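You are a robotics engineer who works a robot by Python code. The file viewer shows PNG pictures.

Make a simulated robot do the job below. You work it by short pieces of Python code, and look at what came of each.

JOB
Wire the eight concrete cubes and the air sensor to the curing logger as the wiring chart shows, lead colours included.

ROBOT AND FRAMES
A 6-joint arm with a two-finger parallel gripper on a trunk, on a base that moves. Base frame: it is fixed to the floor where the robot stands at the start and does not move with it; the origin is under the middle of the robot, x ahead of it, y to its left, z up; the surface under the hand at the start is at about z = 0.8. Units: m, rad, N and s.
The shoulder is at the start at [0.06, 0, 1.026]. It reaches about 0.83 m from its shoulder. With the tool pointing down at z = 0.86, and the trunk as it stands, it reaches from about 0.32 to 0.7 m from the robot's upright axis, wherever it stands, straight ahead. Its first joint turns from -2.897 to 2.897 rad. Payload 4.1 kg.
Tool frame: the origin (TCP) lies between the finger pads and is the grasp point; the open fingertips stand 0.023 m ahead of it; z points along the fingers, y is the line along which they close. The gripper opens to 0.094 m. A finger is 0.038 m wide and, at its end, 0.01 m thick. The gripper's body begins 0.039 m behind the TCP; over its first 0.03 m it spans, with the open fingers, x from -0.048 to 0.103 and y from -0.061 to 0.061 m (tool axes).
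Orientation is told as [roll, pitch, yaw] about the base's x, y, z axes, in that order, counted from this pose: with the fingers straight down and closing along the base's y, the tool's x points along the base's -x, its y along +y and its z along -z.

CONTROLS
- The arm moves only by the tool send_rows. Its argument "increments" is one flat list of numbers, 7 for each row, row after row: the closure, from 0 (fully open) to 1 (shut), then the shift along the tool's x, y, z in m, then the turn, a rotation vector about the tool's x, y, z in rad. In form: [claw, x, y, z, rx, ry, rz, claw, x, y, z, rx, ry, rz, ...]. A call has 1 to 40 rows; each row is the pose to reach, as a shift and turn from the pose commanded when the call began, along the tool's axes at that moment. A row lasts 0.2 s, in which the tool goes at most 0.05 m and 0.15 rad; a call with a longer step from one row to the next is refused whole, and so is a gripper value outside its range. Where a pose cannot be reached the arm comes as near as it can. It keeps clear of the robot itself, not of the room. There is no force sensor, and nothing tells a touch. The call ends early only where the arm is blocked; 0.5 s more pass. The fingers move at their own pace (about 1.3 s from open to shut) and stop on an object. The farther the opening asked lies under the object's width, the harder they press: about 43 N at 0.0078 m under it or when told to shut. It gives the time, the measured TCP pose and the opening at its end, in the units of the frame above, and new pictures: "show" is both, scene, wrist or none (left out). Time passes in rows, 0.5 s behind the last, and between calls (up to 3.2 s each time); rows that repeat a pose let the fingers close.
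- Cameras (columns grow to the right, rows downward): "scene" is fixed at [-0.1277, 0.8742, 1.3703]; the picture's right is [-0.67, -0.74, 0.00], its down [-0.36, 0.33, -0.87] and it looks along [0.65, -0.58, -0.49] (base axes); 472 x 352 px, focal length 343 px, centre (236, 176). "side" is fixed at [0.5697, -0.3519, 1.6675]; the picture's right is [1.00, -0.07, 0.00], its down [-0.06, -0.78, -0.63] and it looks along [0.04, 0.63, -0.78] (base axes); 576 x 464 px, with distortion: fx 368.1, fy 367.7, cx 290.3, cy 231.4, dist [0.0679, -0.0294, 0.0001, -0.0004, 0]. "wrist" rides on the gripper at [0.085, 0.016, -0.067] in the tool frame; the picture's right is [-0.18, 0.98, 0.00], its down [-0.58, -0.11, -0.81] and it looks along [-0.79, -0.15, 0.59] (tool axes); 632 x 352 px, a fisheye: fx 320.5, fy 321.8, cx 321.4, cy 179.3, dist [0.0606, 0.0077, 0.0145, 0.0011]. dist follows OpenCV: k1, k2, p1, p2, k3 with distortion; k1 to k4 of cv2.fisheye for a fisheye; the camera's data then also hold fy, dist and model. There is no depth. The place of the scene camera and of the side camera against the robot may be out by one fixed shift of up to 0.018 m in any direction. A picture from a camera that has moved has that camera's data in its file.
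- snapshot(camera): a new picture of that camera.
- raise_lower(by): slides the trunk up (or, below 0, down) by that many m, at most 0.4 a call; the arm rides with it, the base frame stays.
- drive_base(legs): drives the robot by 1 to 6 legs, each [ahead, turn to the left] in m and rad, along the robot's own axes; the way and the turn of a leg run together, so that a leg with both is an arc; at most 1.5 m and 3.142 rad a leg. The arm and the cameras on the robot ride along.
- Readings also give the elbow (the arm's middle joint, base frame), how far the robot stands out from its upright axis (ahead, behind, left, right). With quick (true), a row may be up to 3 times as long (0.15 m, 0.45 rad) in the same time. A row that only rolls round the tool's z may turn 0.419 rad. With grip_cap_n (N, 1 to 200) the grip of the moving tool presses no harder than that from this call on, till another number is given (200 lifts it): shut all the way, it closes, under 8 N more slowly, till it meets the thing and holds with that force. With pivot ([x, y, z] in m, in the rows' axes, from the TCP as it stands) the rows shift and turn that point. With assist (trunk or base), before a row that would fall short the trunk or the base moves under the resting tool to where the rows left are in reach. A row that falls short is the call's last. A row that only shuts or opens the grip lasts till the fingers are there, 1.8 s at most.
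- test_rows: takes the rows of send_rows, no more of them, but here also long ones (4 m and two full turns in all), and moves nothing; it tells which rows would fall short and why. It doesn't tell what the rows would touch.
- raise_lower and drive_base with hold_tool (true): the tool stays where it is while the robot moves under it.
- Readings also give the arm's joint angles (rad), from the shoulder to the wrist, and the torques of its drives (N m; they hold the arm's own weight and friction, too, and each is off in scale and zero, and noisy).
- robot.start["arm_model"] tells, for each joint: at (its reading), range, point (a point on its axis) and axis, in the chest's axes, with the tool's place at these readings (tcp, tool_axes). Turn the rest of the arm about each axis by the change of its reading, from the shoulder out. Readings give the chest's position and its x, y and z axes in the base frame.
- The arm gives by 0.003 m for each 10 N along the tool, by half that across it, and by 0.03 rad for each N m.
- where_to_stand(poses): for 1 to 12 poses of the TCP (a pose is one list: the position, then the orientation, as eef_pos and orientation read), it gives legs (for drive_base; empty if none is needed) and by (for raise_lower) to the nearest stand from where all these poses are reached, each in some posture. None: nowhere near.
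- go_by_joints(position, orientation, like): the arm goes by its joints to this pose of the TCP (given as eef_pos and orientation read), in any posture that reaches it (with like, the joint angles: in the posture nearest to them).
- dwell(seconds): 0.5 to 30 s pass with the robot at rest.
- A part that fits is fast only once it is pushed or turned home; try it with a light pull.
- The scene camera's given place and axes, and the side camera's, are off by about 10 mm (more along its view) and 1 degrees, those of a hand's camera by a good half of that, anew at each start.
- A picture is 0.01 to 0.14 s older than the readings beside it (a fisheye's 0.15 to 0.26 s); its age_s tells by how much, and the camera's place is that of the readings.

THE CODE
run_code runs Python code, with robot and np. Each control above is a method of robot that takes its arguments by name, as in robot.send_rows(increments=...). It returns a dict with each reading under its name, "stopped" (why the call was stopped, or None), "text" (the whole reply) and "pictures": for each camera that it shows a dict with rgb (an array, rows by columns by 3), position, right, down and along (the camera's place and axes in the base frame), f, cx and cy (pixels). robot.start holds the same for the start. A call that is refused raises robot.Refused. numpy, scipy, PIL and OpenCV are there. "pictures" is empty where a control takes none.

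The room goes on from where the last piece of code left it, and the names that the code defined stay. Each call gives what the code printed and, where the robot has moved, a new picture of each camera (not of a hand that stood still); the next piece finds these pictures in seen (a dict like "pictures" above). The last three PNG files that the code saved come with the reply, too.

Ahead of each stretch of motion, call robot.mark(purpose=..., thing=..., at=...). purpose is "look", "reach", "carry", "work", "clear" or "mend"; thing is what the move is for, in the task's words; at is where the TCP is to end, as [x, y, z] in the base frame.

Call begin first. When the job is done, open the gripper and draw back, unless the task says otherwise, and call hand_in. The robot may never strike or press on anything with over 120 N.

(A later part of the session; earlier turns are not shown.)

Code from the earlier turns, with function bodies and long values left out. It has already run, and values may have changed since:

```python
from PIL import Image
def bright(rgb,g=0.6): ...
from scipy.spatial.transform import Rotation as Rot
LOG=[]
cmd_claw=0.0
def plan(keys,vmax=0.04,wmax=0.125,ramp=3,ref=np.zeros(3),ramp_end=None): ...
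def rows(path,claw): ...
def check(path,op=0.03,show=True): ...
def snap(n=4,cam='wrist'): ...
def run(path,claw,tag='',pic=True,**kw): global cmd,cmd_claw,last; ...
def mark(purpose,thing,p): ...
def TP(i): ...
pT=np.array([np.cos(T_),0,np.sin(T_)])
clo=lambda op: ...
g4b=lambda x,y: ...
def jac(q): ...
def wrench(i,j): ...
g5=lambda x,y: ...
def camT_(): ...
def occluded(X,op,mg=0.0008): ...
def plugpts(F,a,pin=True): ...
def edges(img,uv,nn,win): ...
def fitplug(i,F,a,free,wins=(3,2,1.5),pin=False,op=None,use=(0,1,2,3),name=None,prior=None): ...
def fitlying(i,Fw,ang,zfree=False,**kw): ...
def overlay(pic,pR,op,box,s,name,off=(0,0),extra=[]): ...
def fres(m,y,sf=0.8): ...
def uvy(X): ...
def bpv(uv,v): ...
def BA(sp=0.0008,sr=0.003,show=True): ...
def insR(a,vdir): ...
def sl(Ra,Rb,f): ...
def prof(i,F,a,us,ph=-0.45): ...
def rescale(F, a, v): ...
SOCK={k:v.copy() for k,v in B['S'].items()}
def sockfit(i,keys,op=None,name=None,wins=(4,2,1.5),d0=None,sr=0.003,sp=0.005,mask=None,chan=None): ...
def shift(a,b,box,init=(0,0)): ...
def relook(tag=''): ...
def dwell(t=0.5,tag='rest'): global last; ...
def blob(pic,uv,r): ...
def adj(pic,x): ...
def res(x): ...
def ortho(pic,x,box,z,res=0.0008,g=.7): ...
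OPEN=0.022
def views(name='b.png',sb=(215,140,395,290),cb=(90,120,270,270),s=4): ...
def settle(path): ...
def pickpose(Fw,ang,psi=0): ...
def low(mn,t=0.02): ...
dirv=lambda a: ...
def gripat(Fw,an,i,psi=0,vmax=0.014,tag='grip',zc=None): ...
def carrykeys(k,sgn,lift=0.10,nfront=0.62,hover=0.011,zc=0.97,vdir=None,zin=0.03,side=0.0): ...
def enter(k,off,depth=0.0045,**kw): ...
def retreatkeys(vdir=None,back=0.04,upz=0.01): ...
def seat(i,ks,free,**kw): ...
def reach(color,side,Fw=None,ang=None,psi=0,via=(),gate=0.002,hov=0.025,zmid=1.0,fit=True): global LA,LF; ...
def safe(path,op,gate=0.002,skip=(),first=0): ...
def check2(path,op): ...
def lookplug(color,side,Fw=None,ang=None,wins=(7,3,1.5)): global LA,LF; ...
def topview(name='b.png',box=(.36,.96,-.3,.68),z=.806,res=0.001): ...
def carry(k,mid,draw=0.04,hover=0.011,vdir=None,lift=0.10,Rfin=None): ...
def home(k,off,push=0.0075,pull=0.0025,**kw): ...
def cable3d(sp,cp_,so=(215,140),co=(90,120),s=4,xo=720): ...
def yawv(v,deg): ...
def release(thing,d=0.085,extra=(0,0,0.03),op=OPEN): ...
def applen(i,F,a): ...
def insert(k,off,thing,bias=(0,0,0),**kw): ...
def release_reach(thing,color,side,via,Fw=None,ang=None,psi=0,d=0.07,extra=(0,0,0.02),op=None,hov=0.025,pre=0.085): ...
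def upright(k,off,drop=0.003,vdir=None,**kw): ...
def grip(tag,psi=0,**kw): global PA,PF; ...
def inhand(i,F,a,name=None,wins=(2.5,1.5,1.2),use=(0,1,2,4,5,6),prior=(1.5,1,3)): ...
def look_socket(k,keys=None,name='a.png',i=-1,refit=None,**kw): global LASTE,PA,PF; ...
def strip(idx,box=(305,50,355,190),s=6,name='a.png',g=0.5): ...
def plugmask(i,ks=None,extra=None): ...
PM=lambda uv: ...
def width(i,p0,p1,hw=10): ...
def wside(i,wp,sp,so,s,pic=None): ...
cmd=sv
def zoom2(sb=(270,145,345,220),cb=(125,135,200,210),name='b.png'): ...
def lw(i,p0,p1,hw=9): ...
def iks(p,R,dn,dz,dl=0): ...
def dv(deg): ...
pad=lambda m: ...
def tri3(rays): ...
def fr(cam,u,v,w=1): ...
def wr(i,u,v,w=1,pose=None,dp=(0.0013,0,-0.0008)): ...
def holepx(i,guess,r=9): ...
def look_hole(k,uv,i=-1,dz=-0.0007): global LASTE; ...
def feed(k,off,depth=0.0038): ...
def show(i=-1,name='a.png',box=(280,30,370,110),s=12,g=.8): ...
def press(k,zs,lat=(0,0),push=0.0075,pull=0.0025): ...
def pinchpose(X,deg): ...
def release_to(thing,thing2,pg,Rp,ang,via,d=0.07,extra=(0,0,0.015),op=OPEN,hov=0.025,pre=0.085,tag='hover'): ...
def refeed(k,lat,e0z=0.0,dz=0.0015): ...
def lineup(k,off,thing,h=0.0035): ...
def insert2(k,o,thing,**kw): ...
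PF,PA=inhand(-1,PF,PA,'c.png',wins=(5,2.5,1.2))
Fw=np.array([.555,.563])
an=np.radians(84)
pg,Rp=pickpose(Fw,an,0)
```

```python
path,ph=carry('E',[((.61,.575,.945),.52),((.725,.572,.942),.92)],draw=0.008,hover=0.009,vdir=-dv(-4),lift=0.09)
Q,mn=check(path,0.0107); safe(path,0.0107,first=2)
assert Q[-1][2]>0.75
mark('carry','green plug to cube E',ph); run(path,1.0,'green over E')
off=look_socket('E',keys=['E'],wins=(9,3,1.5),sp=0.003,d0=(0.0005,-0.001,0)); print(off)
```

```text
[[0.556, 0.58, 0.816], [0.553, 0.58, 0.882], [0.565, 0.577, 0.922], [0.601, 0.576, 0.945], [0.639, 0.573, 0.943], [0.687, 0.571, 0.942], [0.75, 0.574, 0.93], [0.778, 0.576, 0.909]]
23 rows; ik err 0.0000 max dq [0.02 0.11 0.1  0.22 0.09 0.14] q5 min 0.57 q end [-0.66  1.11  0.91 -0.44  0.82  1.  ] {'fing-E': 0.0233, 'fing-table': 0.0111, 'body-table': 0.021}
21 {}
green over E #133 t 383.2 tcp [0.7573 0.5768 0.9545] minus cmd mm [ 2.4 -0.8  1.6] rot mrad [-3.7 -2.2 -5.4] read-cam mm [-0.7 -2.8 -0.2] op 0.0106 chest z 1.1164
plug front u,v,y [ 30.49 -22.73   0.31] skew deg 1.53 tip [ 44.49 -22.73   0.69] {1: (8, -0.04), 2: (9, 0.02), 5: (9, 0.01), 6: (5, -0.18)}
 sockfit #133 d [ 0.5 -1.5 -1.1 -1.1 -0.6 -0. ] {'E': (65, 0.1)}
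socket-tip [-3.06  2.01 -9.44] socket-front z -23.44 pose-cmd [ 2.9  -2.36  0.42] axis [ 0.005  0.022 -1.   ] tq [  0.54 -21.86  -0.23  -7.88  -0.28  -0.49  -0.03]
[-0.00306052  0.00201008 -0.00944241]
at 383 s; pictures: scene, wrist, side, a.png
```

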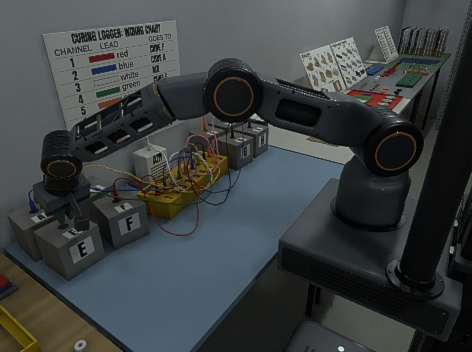

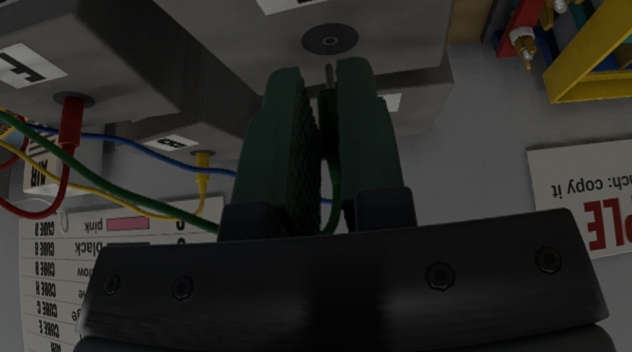

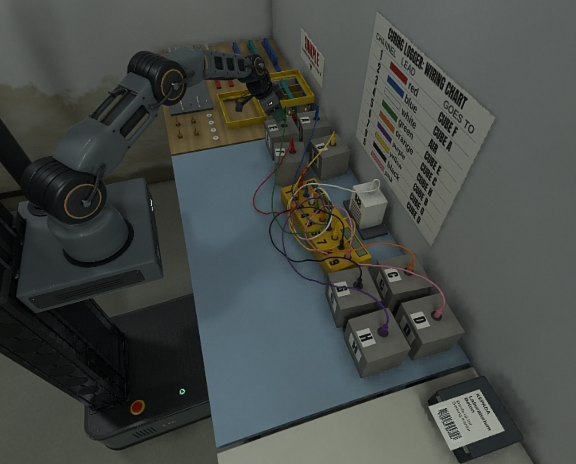

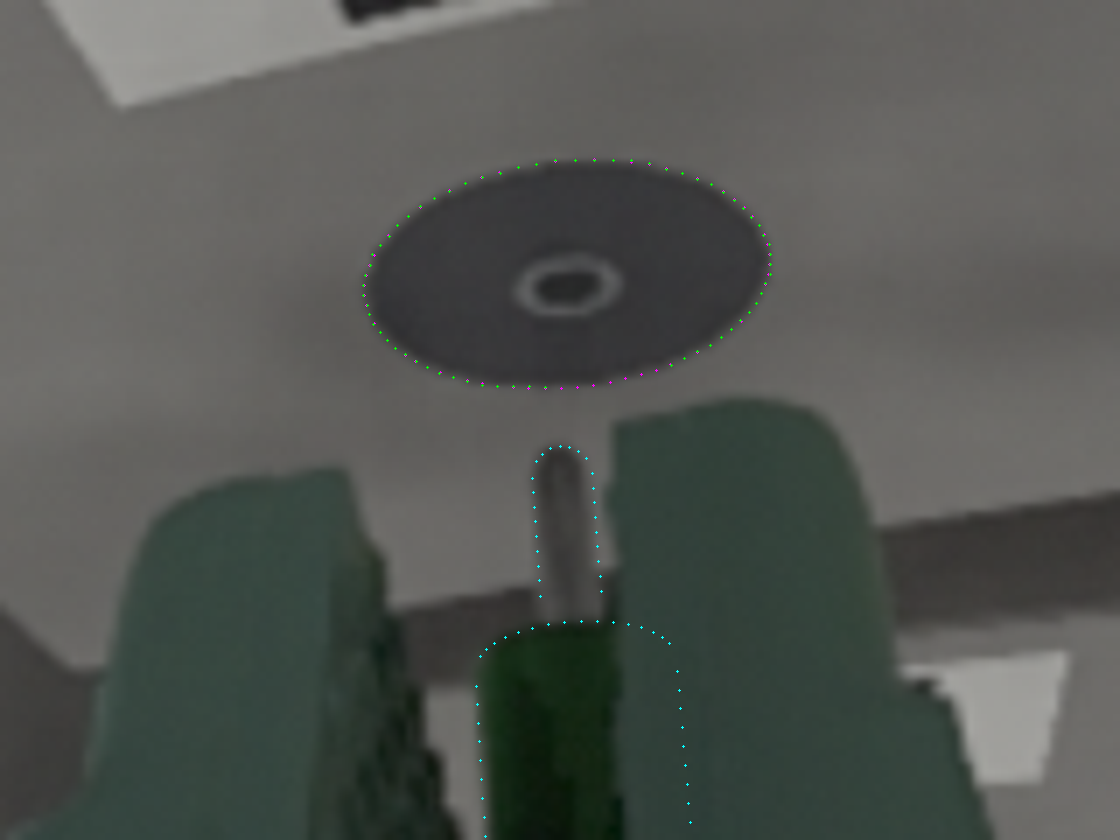

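```python
PA=pT.copy()
off=lineup('E',off*np.array([.9,.9,1]),'green plug into cube E',h=0.0035)
print(off)
```

```text
lineup E #134 t 384.1 tcp [0.7536 0.5784 0.9477] minus cmd mm [ 1.4 -1.   0.7] rot mrad [-4.5 -1.3 -5.5] read-cam mm [-0.4 -1.4  1.1] op 0.0106 chest z 1.1164
plug front u,v,y [ 30.55 -22.73   0.37] skew deg 1.14 tip [ 44.54 -22.73   0.64] {1: (8, 0.17), 2: (8, 0.01), 5: (9, -0.02), 6: (5, -0.24)}
 sockfit #134 d [ 1.8 -0.9 -0.2  0.4  0.3 -0. ] {'E': (44, 0.09)}
socket-tip [-0.48  0.11 -3.56] socket-front z -17.56 pose-cmd [ 3.17 -1.93  0.52] axis [ 0.001 -0.004 -1.   ] tq [  0.45 -21.74  -0.06  -7.79  -0.39  -0.47   0.02]
[-0.00047866  0.00011346 -0.00355804]
at 384 s; pictures: scene, wrist, side, a.png
```

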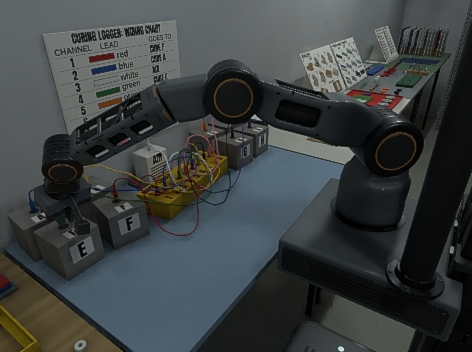

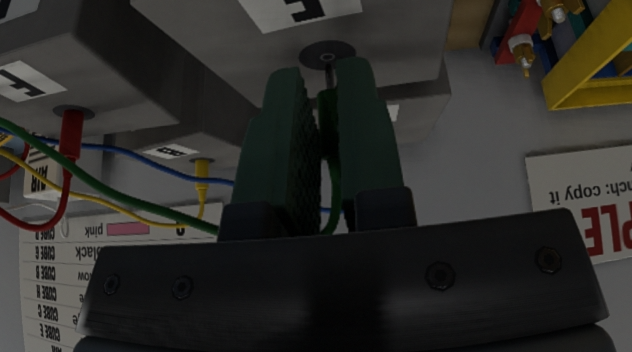

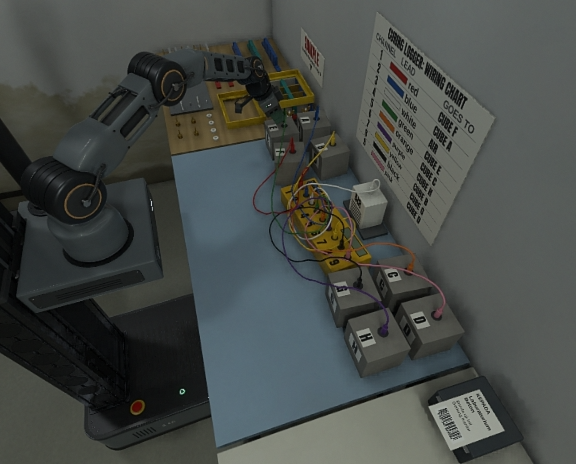

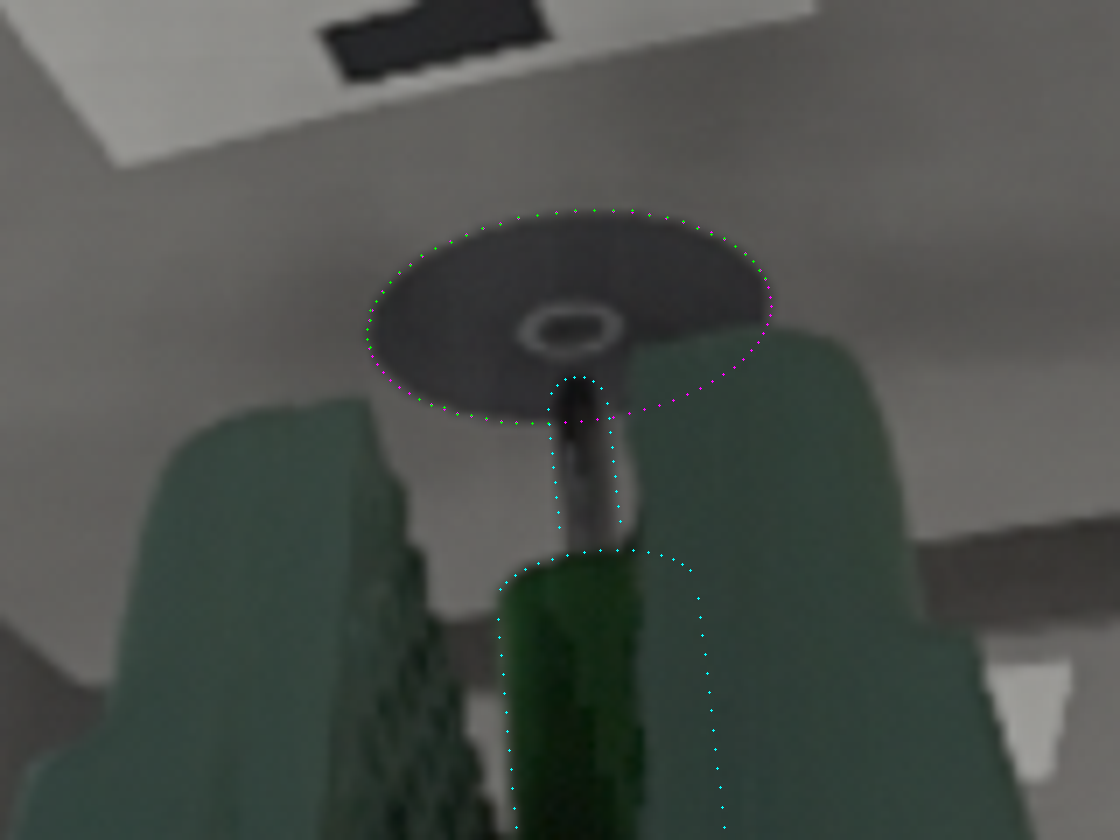

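```python
if np.hypot(*off[:2])<0.0022 and -0.006<off[2]<-0.001:
    off=insert2('E',off*np.array([.9,.9,1]),'green plug into cube E')
print(off)
```

```text
enter E #135 t 385.4 tcp [0.7539 0.5784 0.9406] minus cmd mm [ 2.1 -1.2  2.3] rot mrad [-2.8 -7.8 -6.6] read-cam mm [-0.2  0.2  0.4] op 0.0106 chest z 1.1164
plug front u,v,y [ 30.48 -22.73   0.34] skew deg 1.38 tip [ 44.48 -22.73   0.68] {1: (9, -0.07), 2: (8, -0.03), 5: (7, 0.23)}
 sockfit #135 d [-1.1 -0.3  0.3  0.4 -0.4 -0. ] {'E': (18, 0.16)}
socket-tip [ 1.82 -0.46  2.88] socket-front z -11.12 pose-cmd [ 0.99 -1.51  2.68] axis [ 0.008 -0.002 -1.   ] tq [  0.23 -19.05  -0.24  -6.05   0.03   0.16  -0.01]
NOT ENTERED?
[ 0.00182392 -0.00045567  0.00287767]
at 385 s; pictures: scene, wrist, side, a.png, b.png
```

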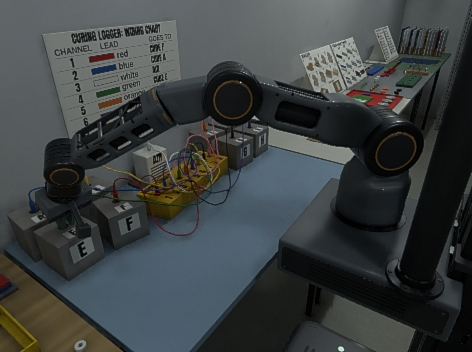

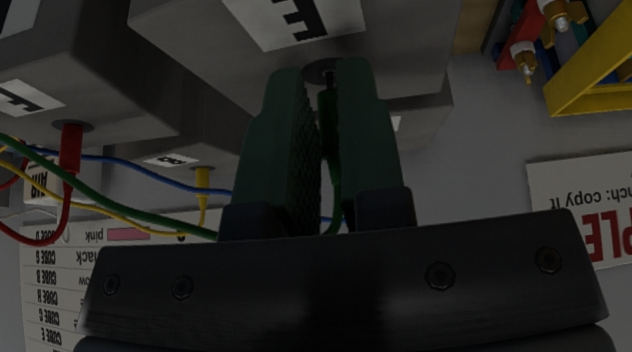

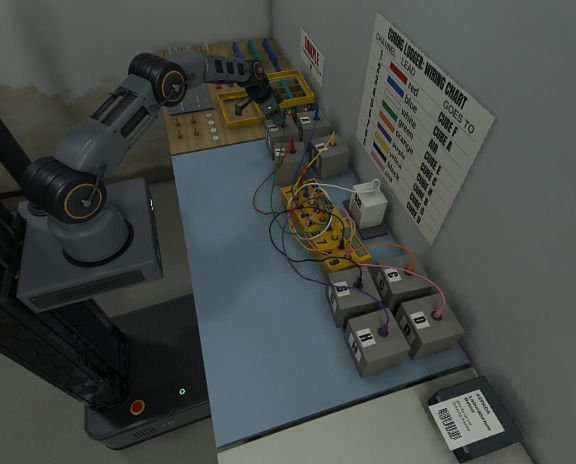

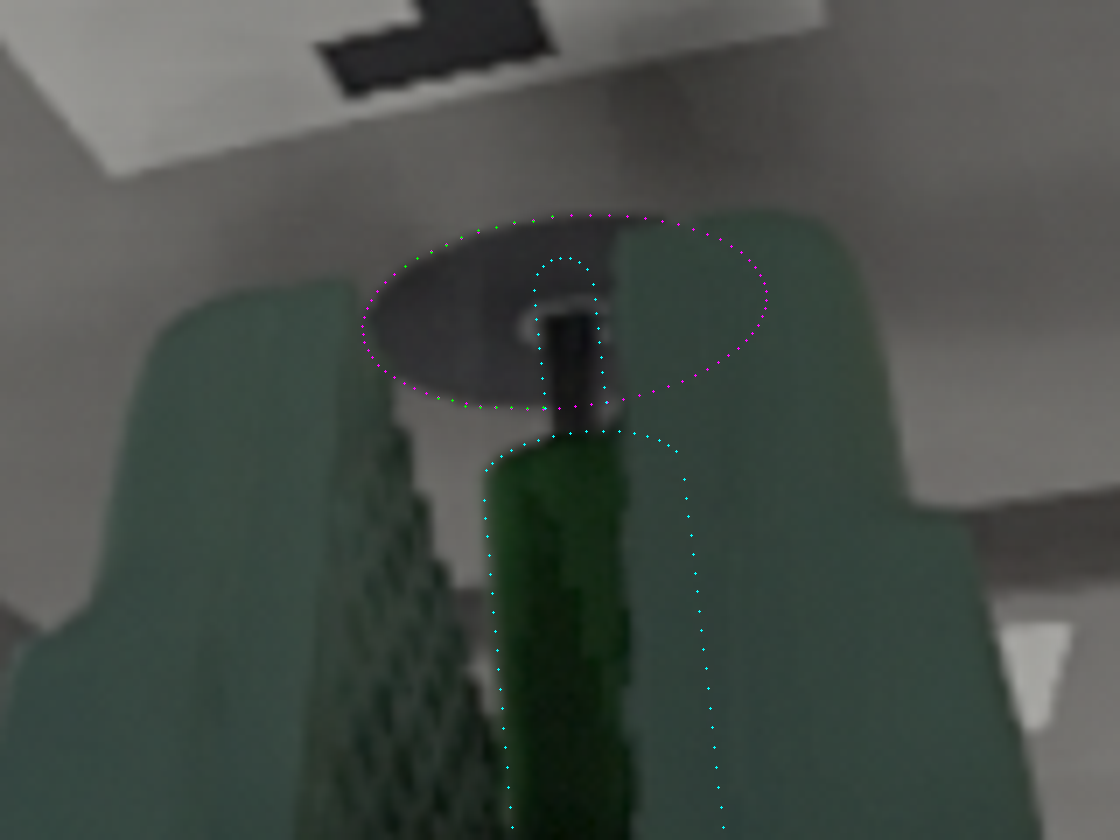

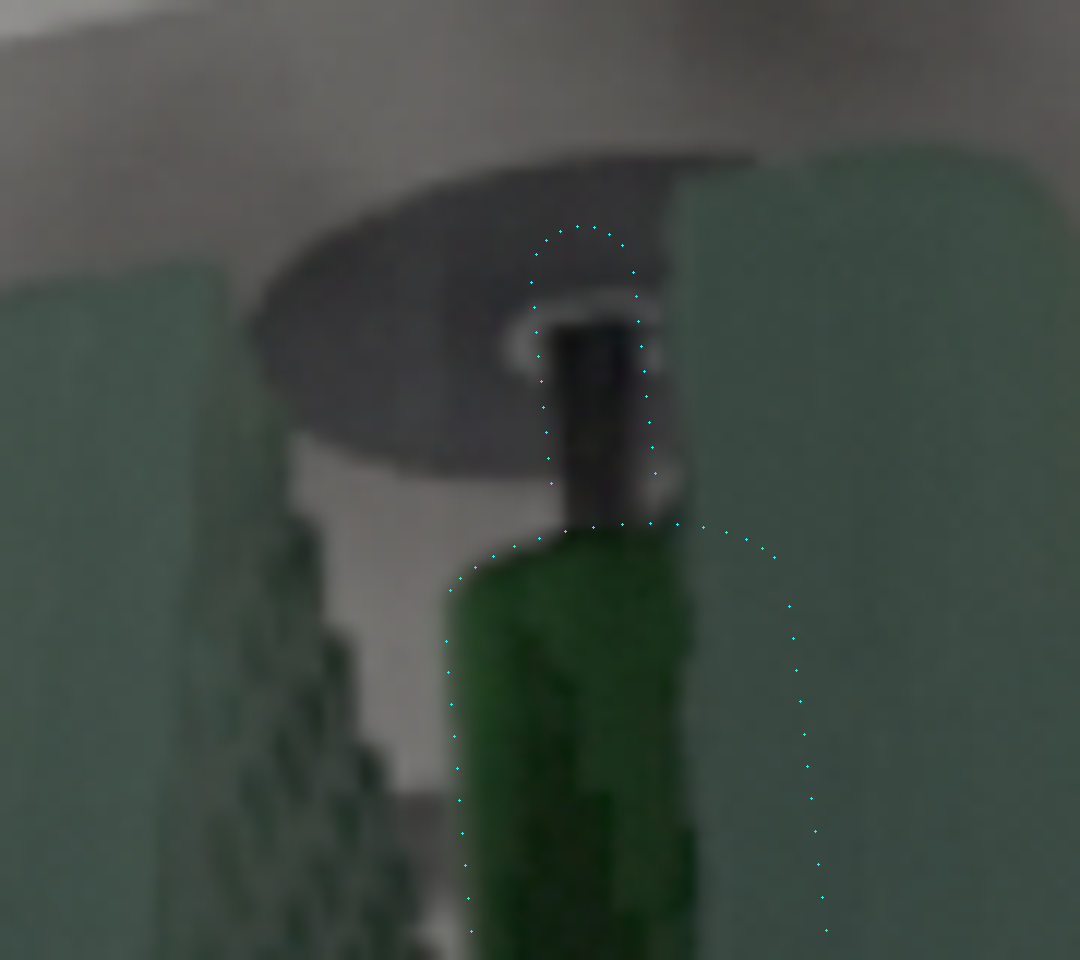

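```python
press('E',-0.0089,lat=(0,0),push=0.0085,pull=0.0028)
p,R=TP(len(LOG)-1); off=look_socket('E',keys=['E'],wins=(7,3,1.5),sp=0.003,d0=SOCK['E']-R@PF-p)
show(-1,'b.png',box=(280,45,370,125),g=.55)
```

```text
home+pull E #136 t 387.3 tcp [0.7539 0.5797 0.9296] minus cmd mm [ 2.1  0.1 -2.6] rot mrad [-2.9 -1.9 -5. ] read-cam mm [-1.  -1.6  0.2] op 0.0106 chest z 1.1163
plug front u,v,y [ 30.31 -22.73  -0.29] skew deg -2.63 tip [ 44.29 -22.73  -0.93] {1: (7, 0.04), 2: (3, 0.18), 6: (4, -0.21)}
 sockfit #136 d [ 0.1 -1.9  0.7 -0.  -0.  -0. ] {'E': (7, 0.12)}
socket-tip [ 0.88 -0.15 13.68] socket-front z -0.32 pose-cmd [ 2.2  -1.83 -1.88] axis [ 0.002 -0.003 -1.   ] tq [  0.06 -23.07  -0.05  -8.67  -0.23   0.12  -0.02]
at 387 s; pictures: scene, wrist, side, a.png, b.png
```

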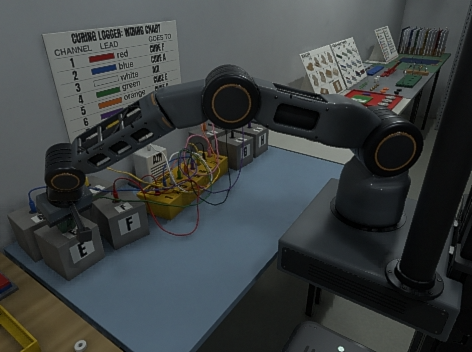

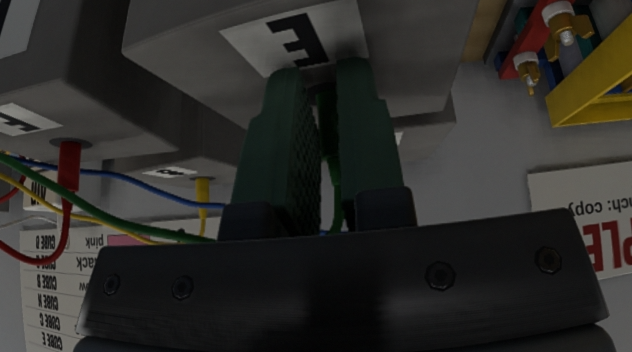

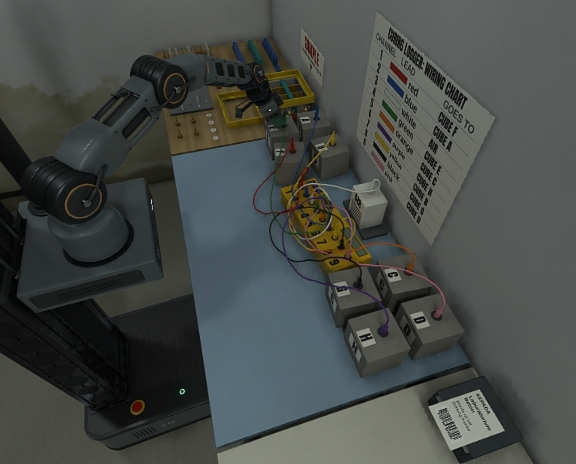

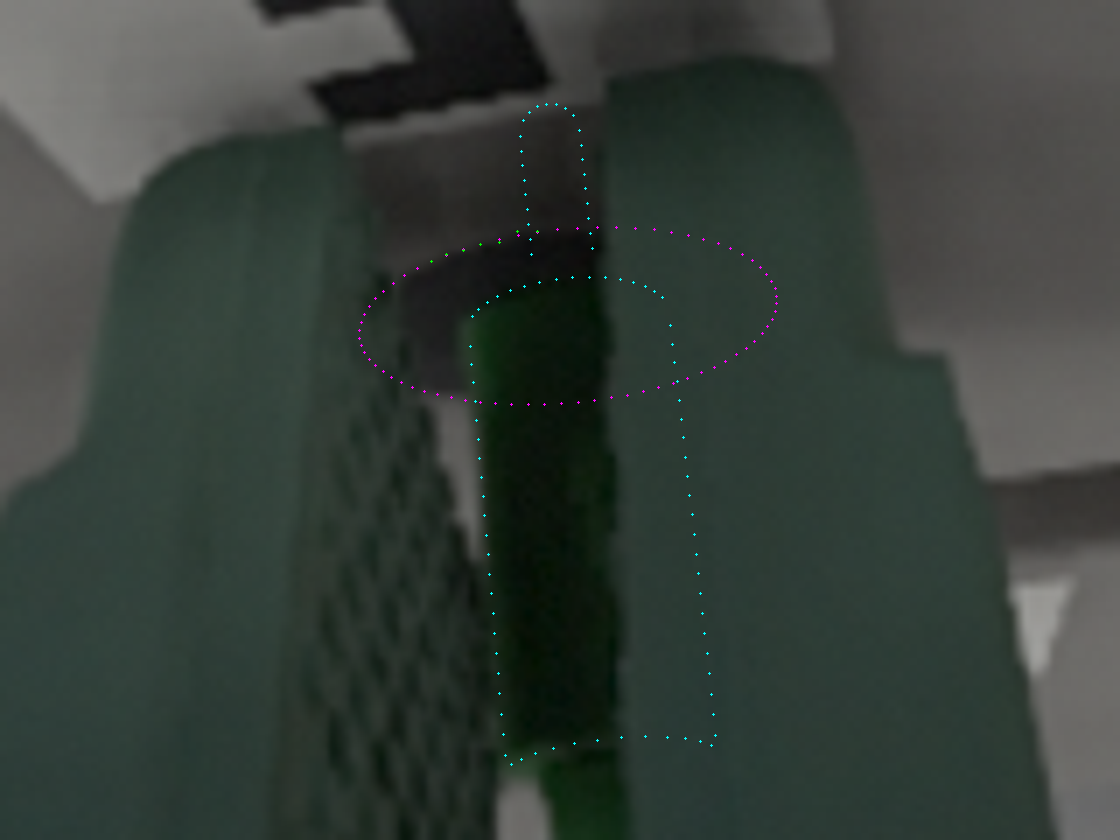

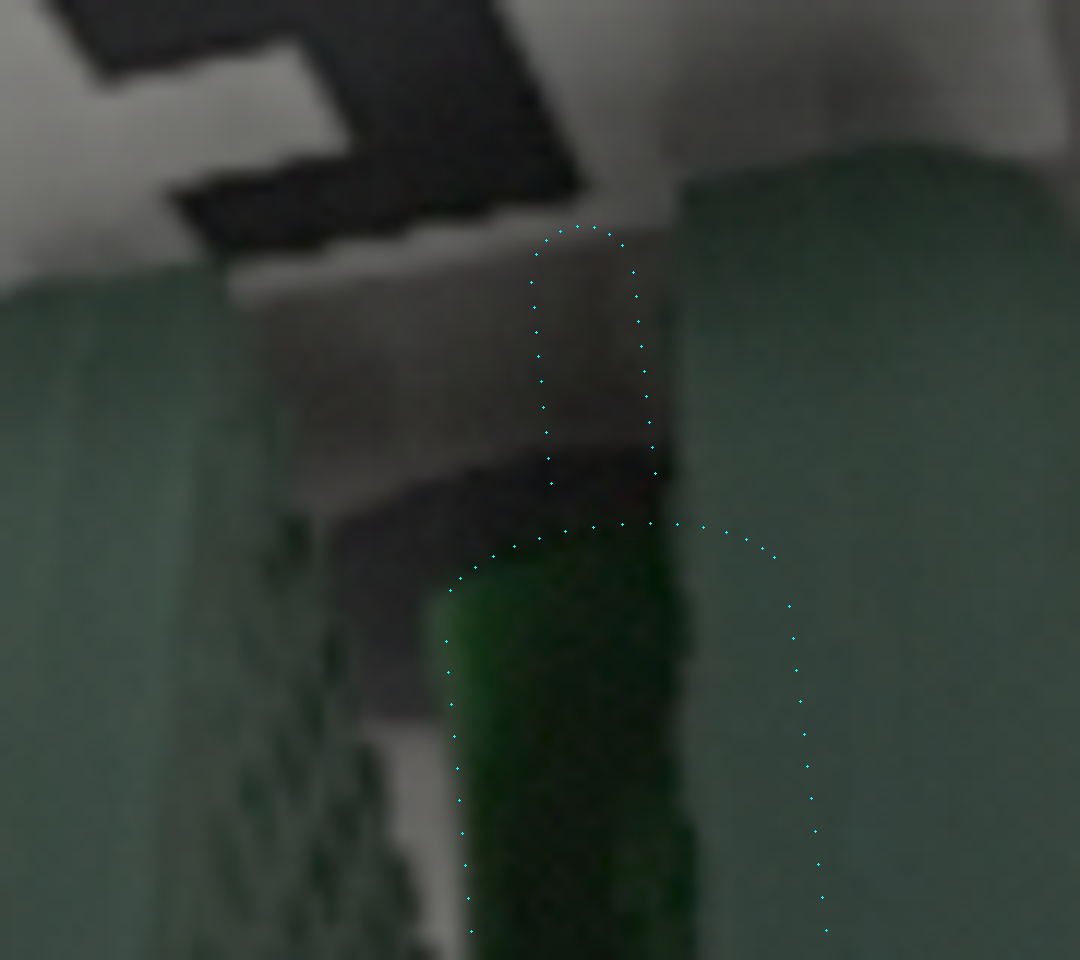

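```python
zt=cmd[1][:,2]
y=np.radians(-15); Rend=Rot.from_rotvec([0,0,y]).as_matrix()@np.diag([-1.,1,-1])
keys=[(cmd[0]-0.035*zt,cmd[1]),(cmd[0]-0.07*zt+[0,0,0.015],sl(cmd[1],Rend,.03)),(np.array([.665,.545,1.065]),sl(cmd[1],Rend,.4)),(np.array([.58,.36,1.08]),Rend)]
path=[(cmd[0].copy(),cmd[1])]+plan(keys,vmax=0.04,wmax=0.13,ramp=3,ramp_end=4)
print([p.round(3).tolist() for p,R in path])
Q,mn=check(path,OPEN); print(robot.test_rows(increments=rows(path,cmd_claw))['text'])
```

```text
[[0.752, 0.58, 0.932], [0.747, 0.58, 0.941], [0.738, 0.581, 0.959], [0.728, 0.581, 0.987], [0.712, 0.58, 1.023], [0.687, 0.565, 1.05], [0.66, 0.54, 1.066], [0.637, 0.508, 1.072], [0.618, 0.474, 1.076], [0.602, 0.437, 1.078], [0.592, 0.407, 1.079], [0.585, 0.383, 1.08], [0.582, 0.368, 1.08], [0.58, 0.36, 1.08]]
14 rows; ik err 0.0000 max dq [0.06 0.11 0.14 0.09 0.06 0.06] q5 min 0.78 q end [-0.38  0.25  1.89  0.    1.    0.66] {'fing-E': 0.0025}
every row is in reach
at 387 s; pictures: scene, wrist, side
```

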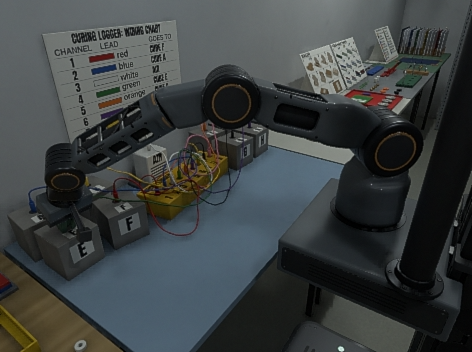

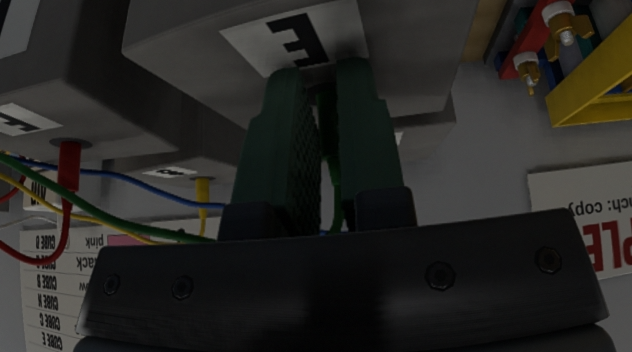

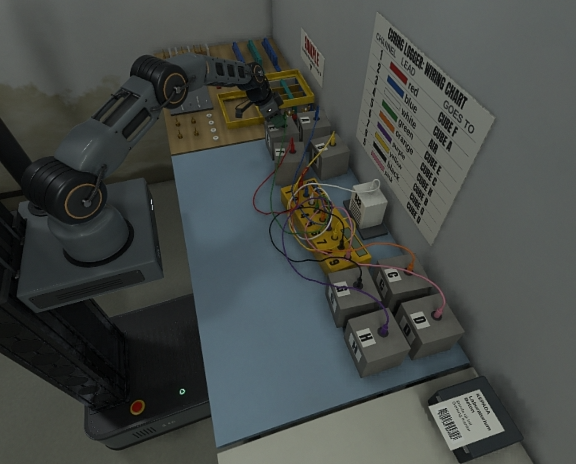

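```python
cl=[clo(OPEN)]*4+[0.0]*(len(path)-4)
mark('clear','green plug in cube E',path[-1][0]); run(path,cl,'drawn back')
w=snap(6)
Image.fromarray(bright(w['rgb'],.6)).rotate(180).resize((632*2,352*2),Image.BICUBIC).save('a.png')
a,b=views('b.png',sb=(235,95,475,385),cb=(0,90,290,290),s=3) if False else (None,None)
a=snap(6,'side'); b=snap(6,'scene')
Image.fromarray(bright(a['rgb'],.7)).crop((235,95,475,385)).resize((960,1160),Image.BICUBIC).save('b.png')
Image.fromarray(bright(b['rgb'],.7)).crop((0,100,290,290)).resize((1450,950),Image.BICUBIC).save('c.png')
```

```text
drawn back #137 t 390.9 tcp [0.5802 0.3592 1.081 ] minus cmd mm [ 0.2 -0.8  1. ] rot mrad [-4.9 -5.1 -1. ] read-cam mm [-1.   0.3  0.2] op 0.0937 chest z 1.1169
at 391 s; pictures: scene, wrist, side, a.png, b.png, c.png
```

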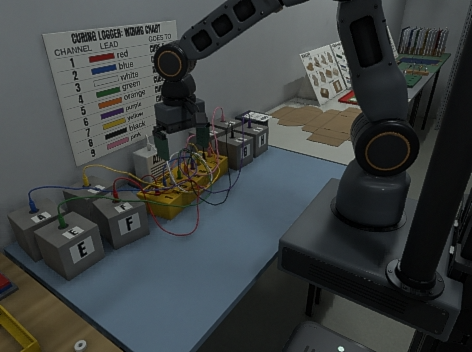

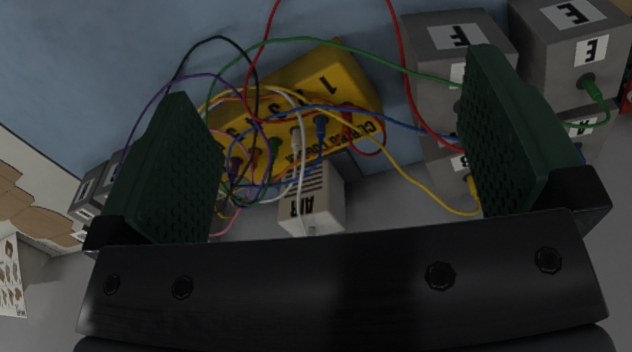

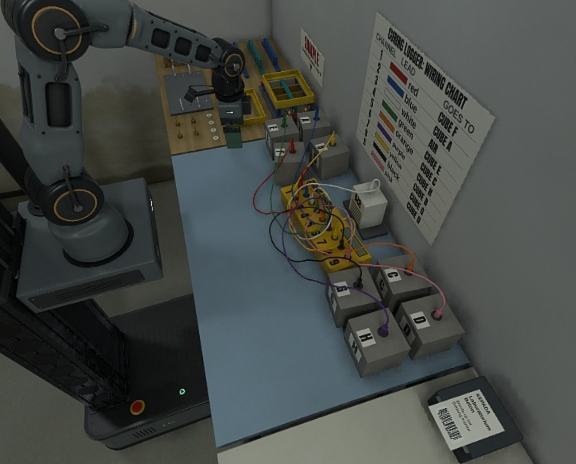

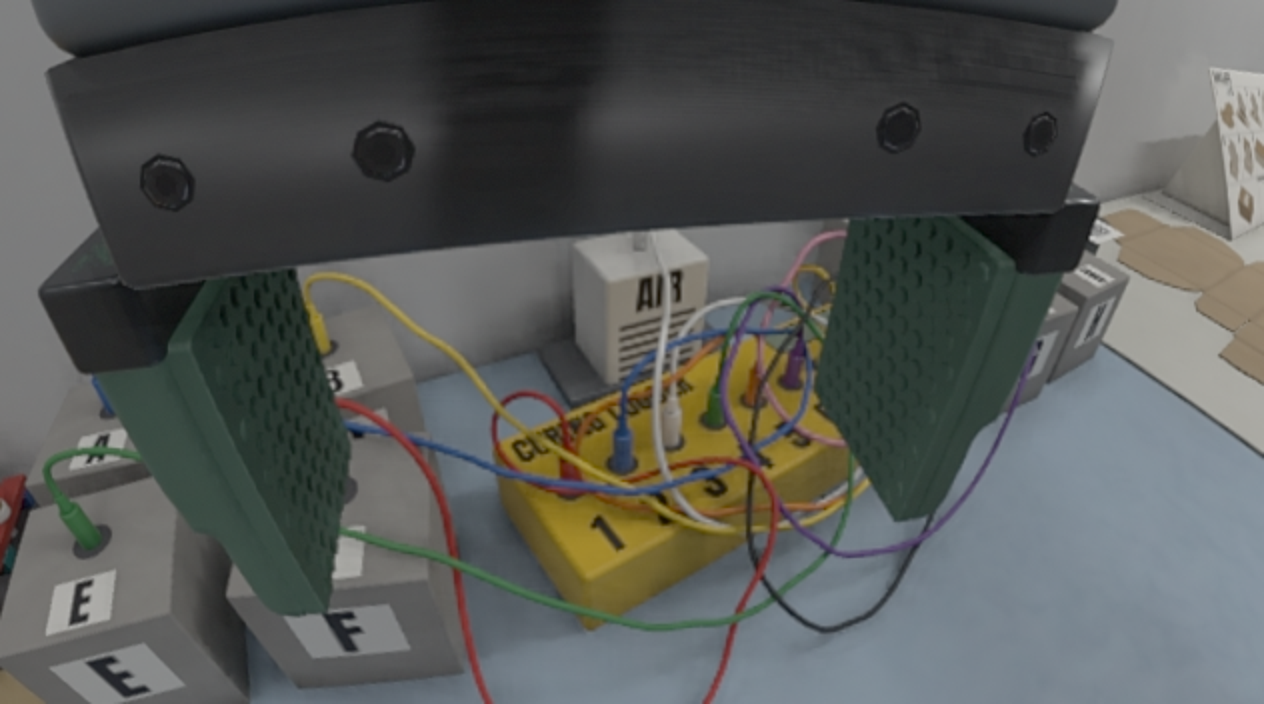

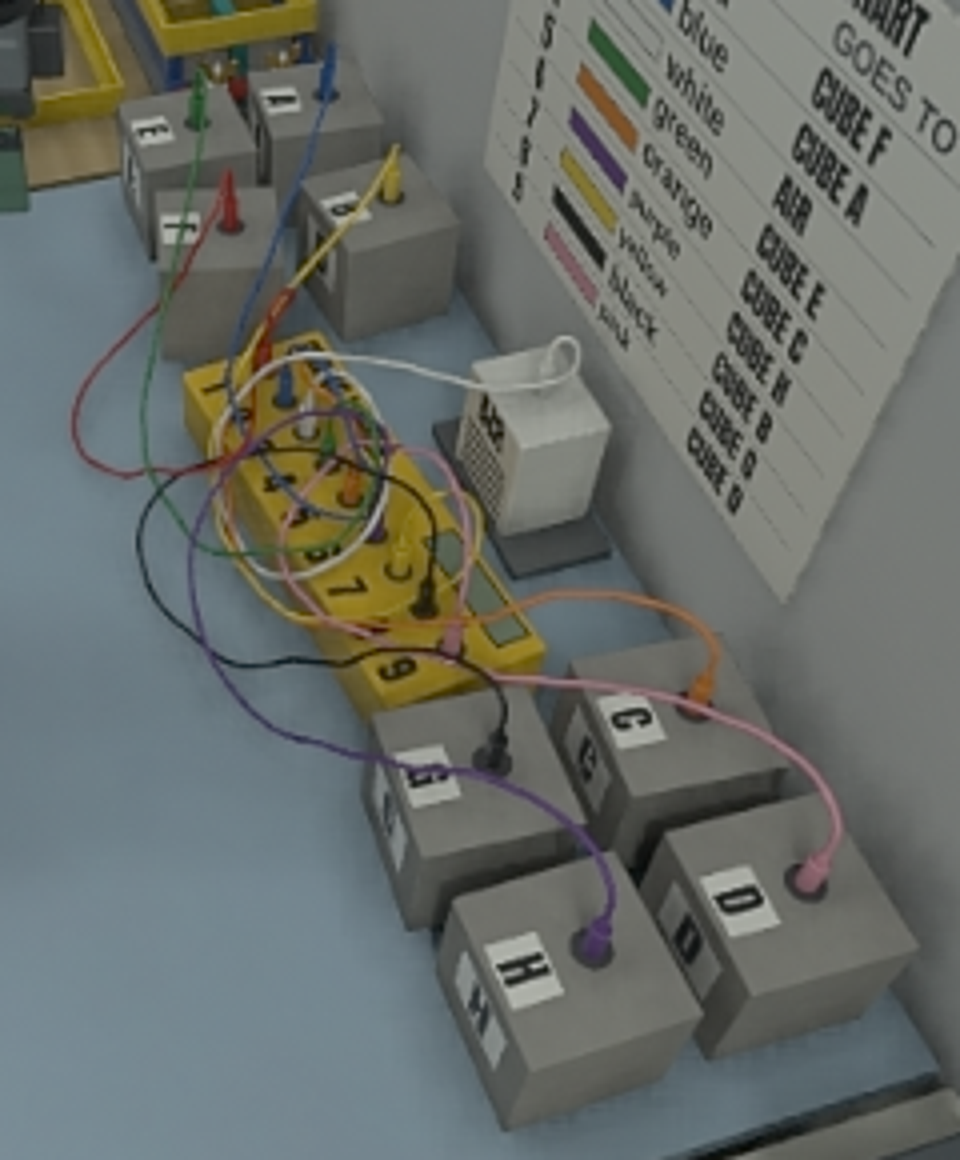

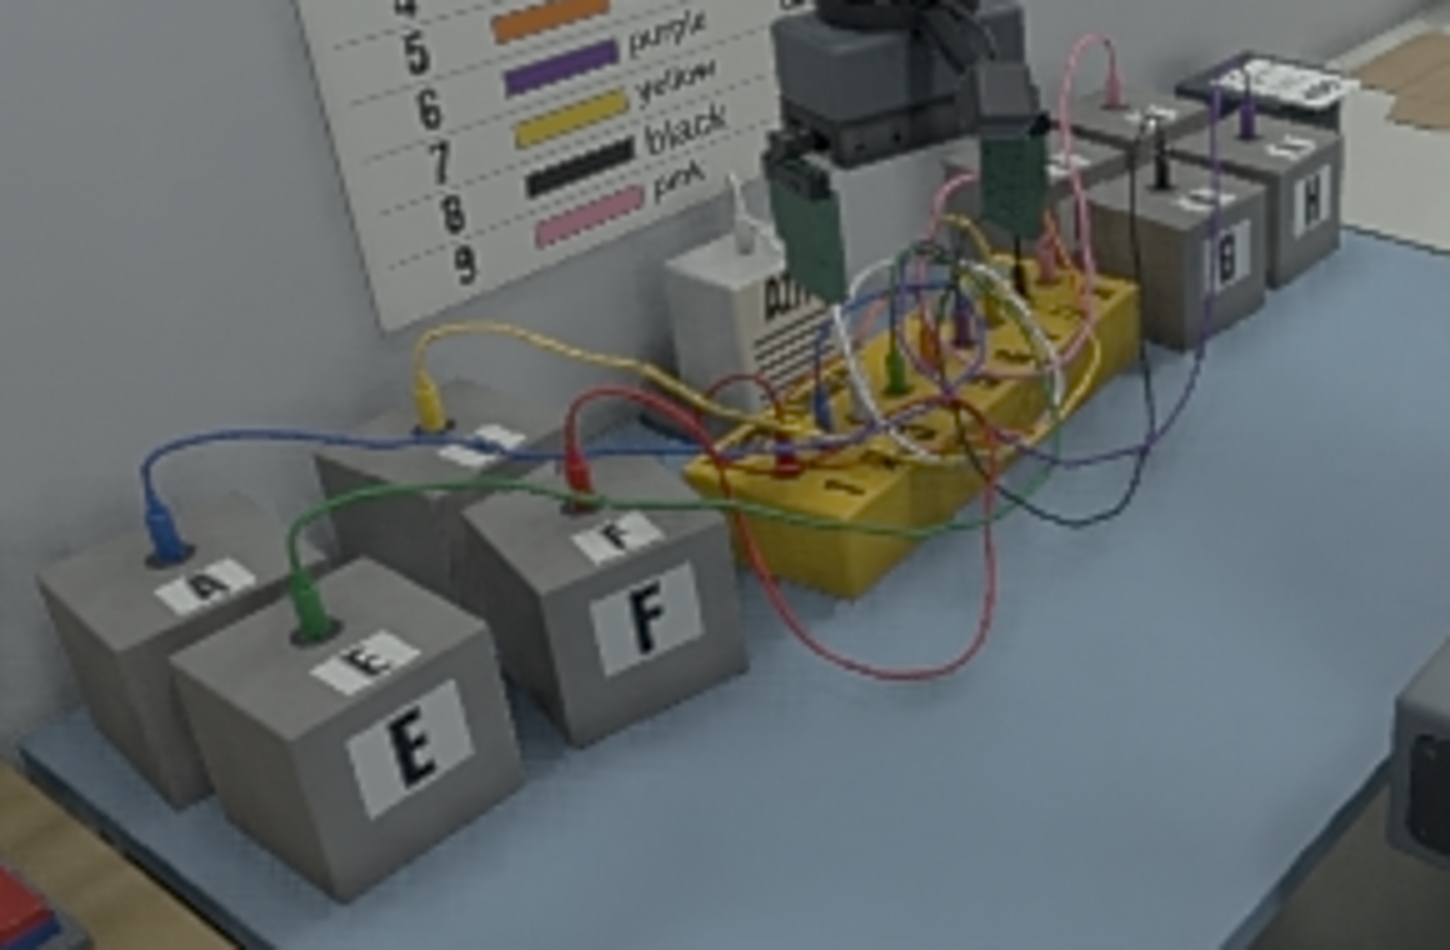

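```python
w=snap(10)
im=Image.fromarray(bright(w['rgb'],.55)).rotate(180)
A=im.crop((255,150,425,270)).resize((170*7,120*7),Image.BICUBIC); B=im.crop((5,215,85,335)).resize((80*7,120*7),Image.BICUBIC)
Image.fromarray(np.hstack([np.array(B),np.array(A)])).save('a.png')
s0=robot.start['pictures']; print(list(s0))
a=snap(10,'side'); b=snap(10,'scene')
def cmp_(p0,p1,box,s):
    g0=np.array(Image.fromarray(bright(p0['rgb'],.7)).convert('L')); g1=np.array(Image.fromarray(bright(p1['rgb'],.7)).convert('L'))
    return Image.fromarray(np.dstack([g0,g1,g1])).crop(box).resize((int((box[2]-box[0])*s),int((box[3]-box[1])*s)),Image.BICUBIC)
cmp_(s0['side'],a,(150,20,560,464),2.5).save('b.png')
Image.fromarray(bright(a['rgb'],.6)).crop((285,175,385,275)).resize((1000,1000),Image.BICUBIC).save('c.png')
```

```text
['scene', 'wrist', 'side']
at 391 s; pictures: a.png, b.png, c.png
```

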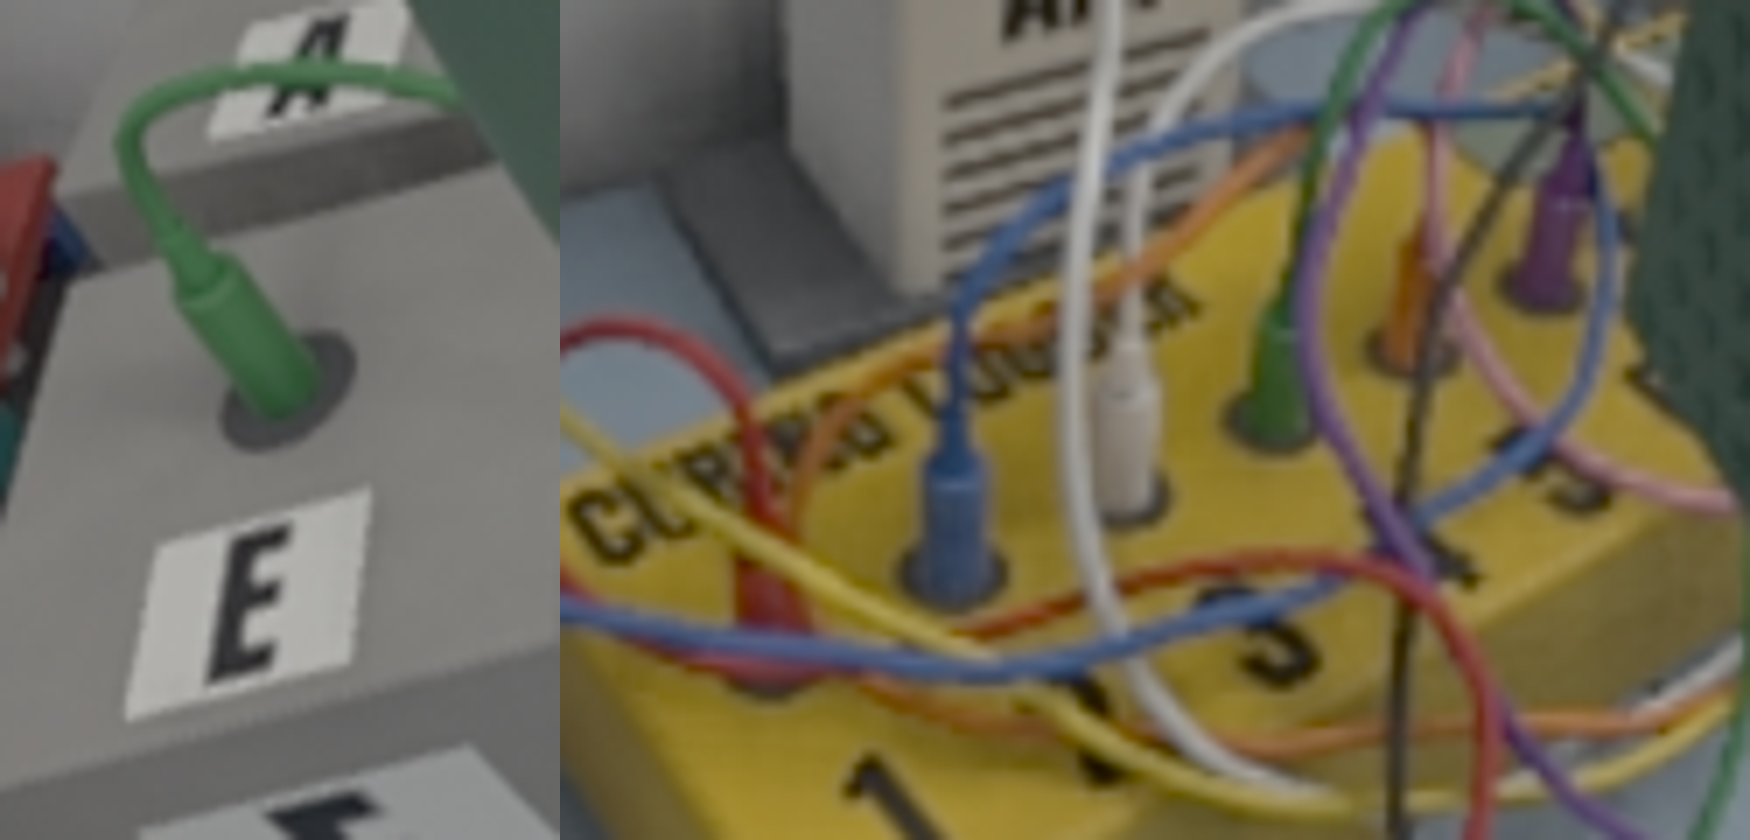

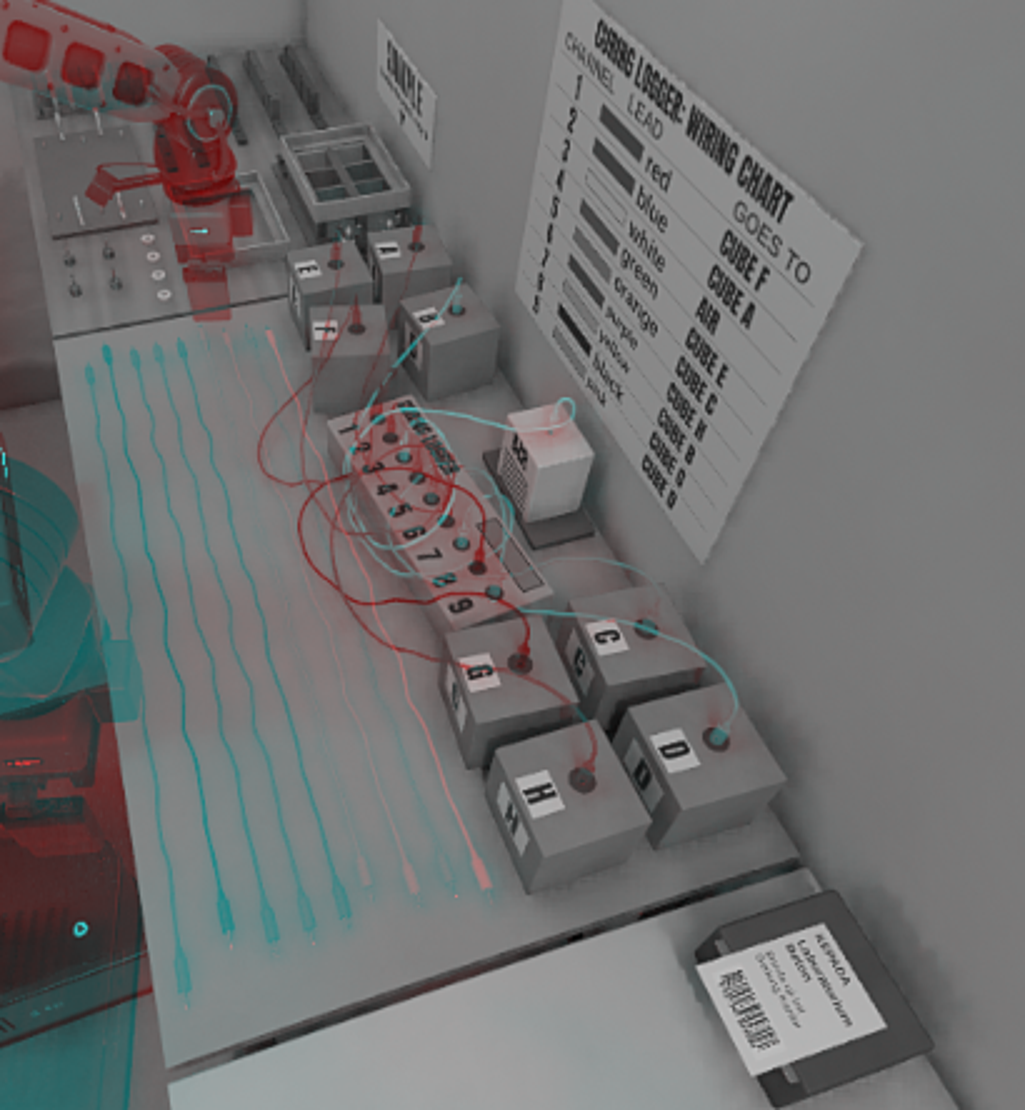

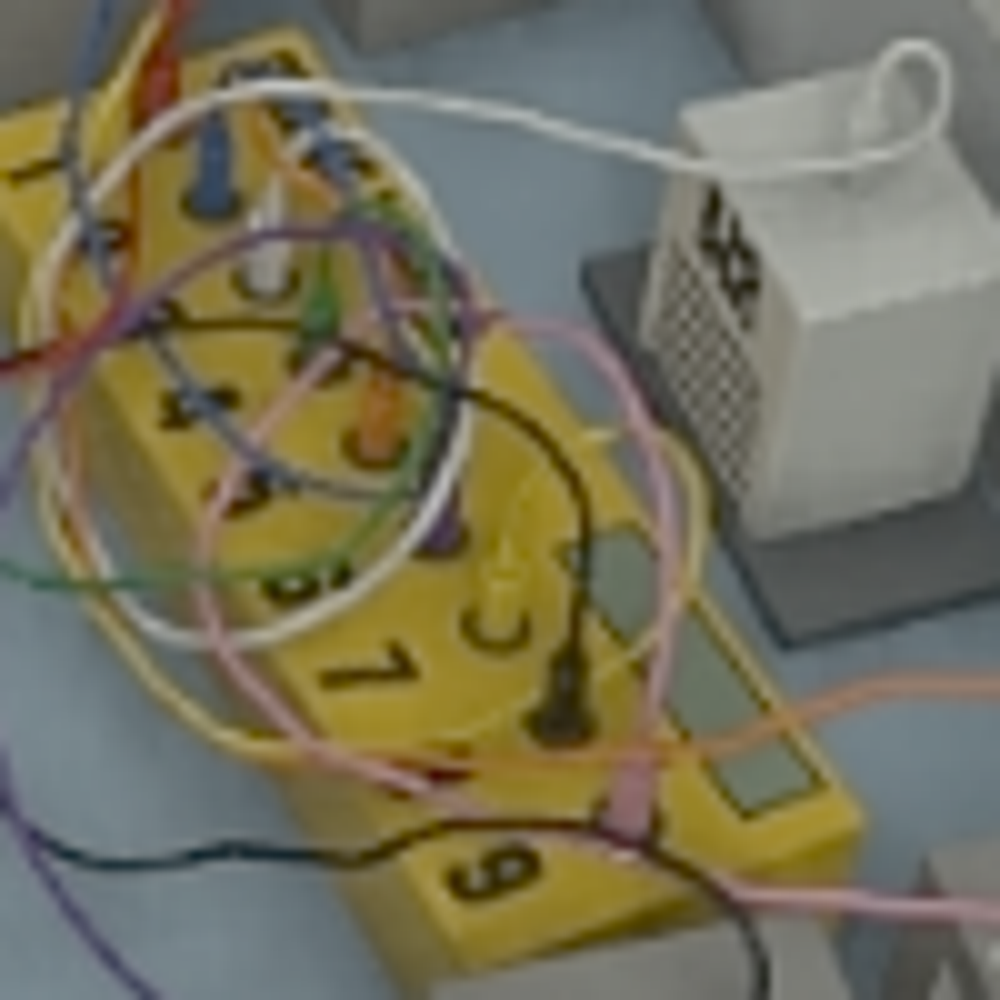

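Request:
hand_in()

```text
Handed in.
```

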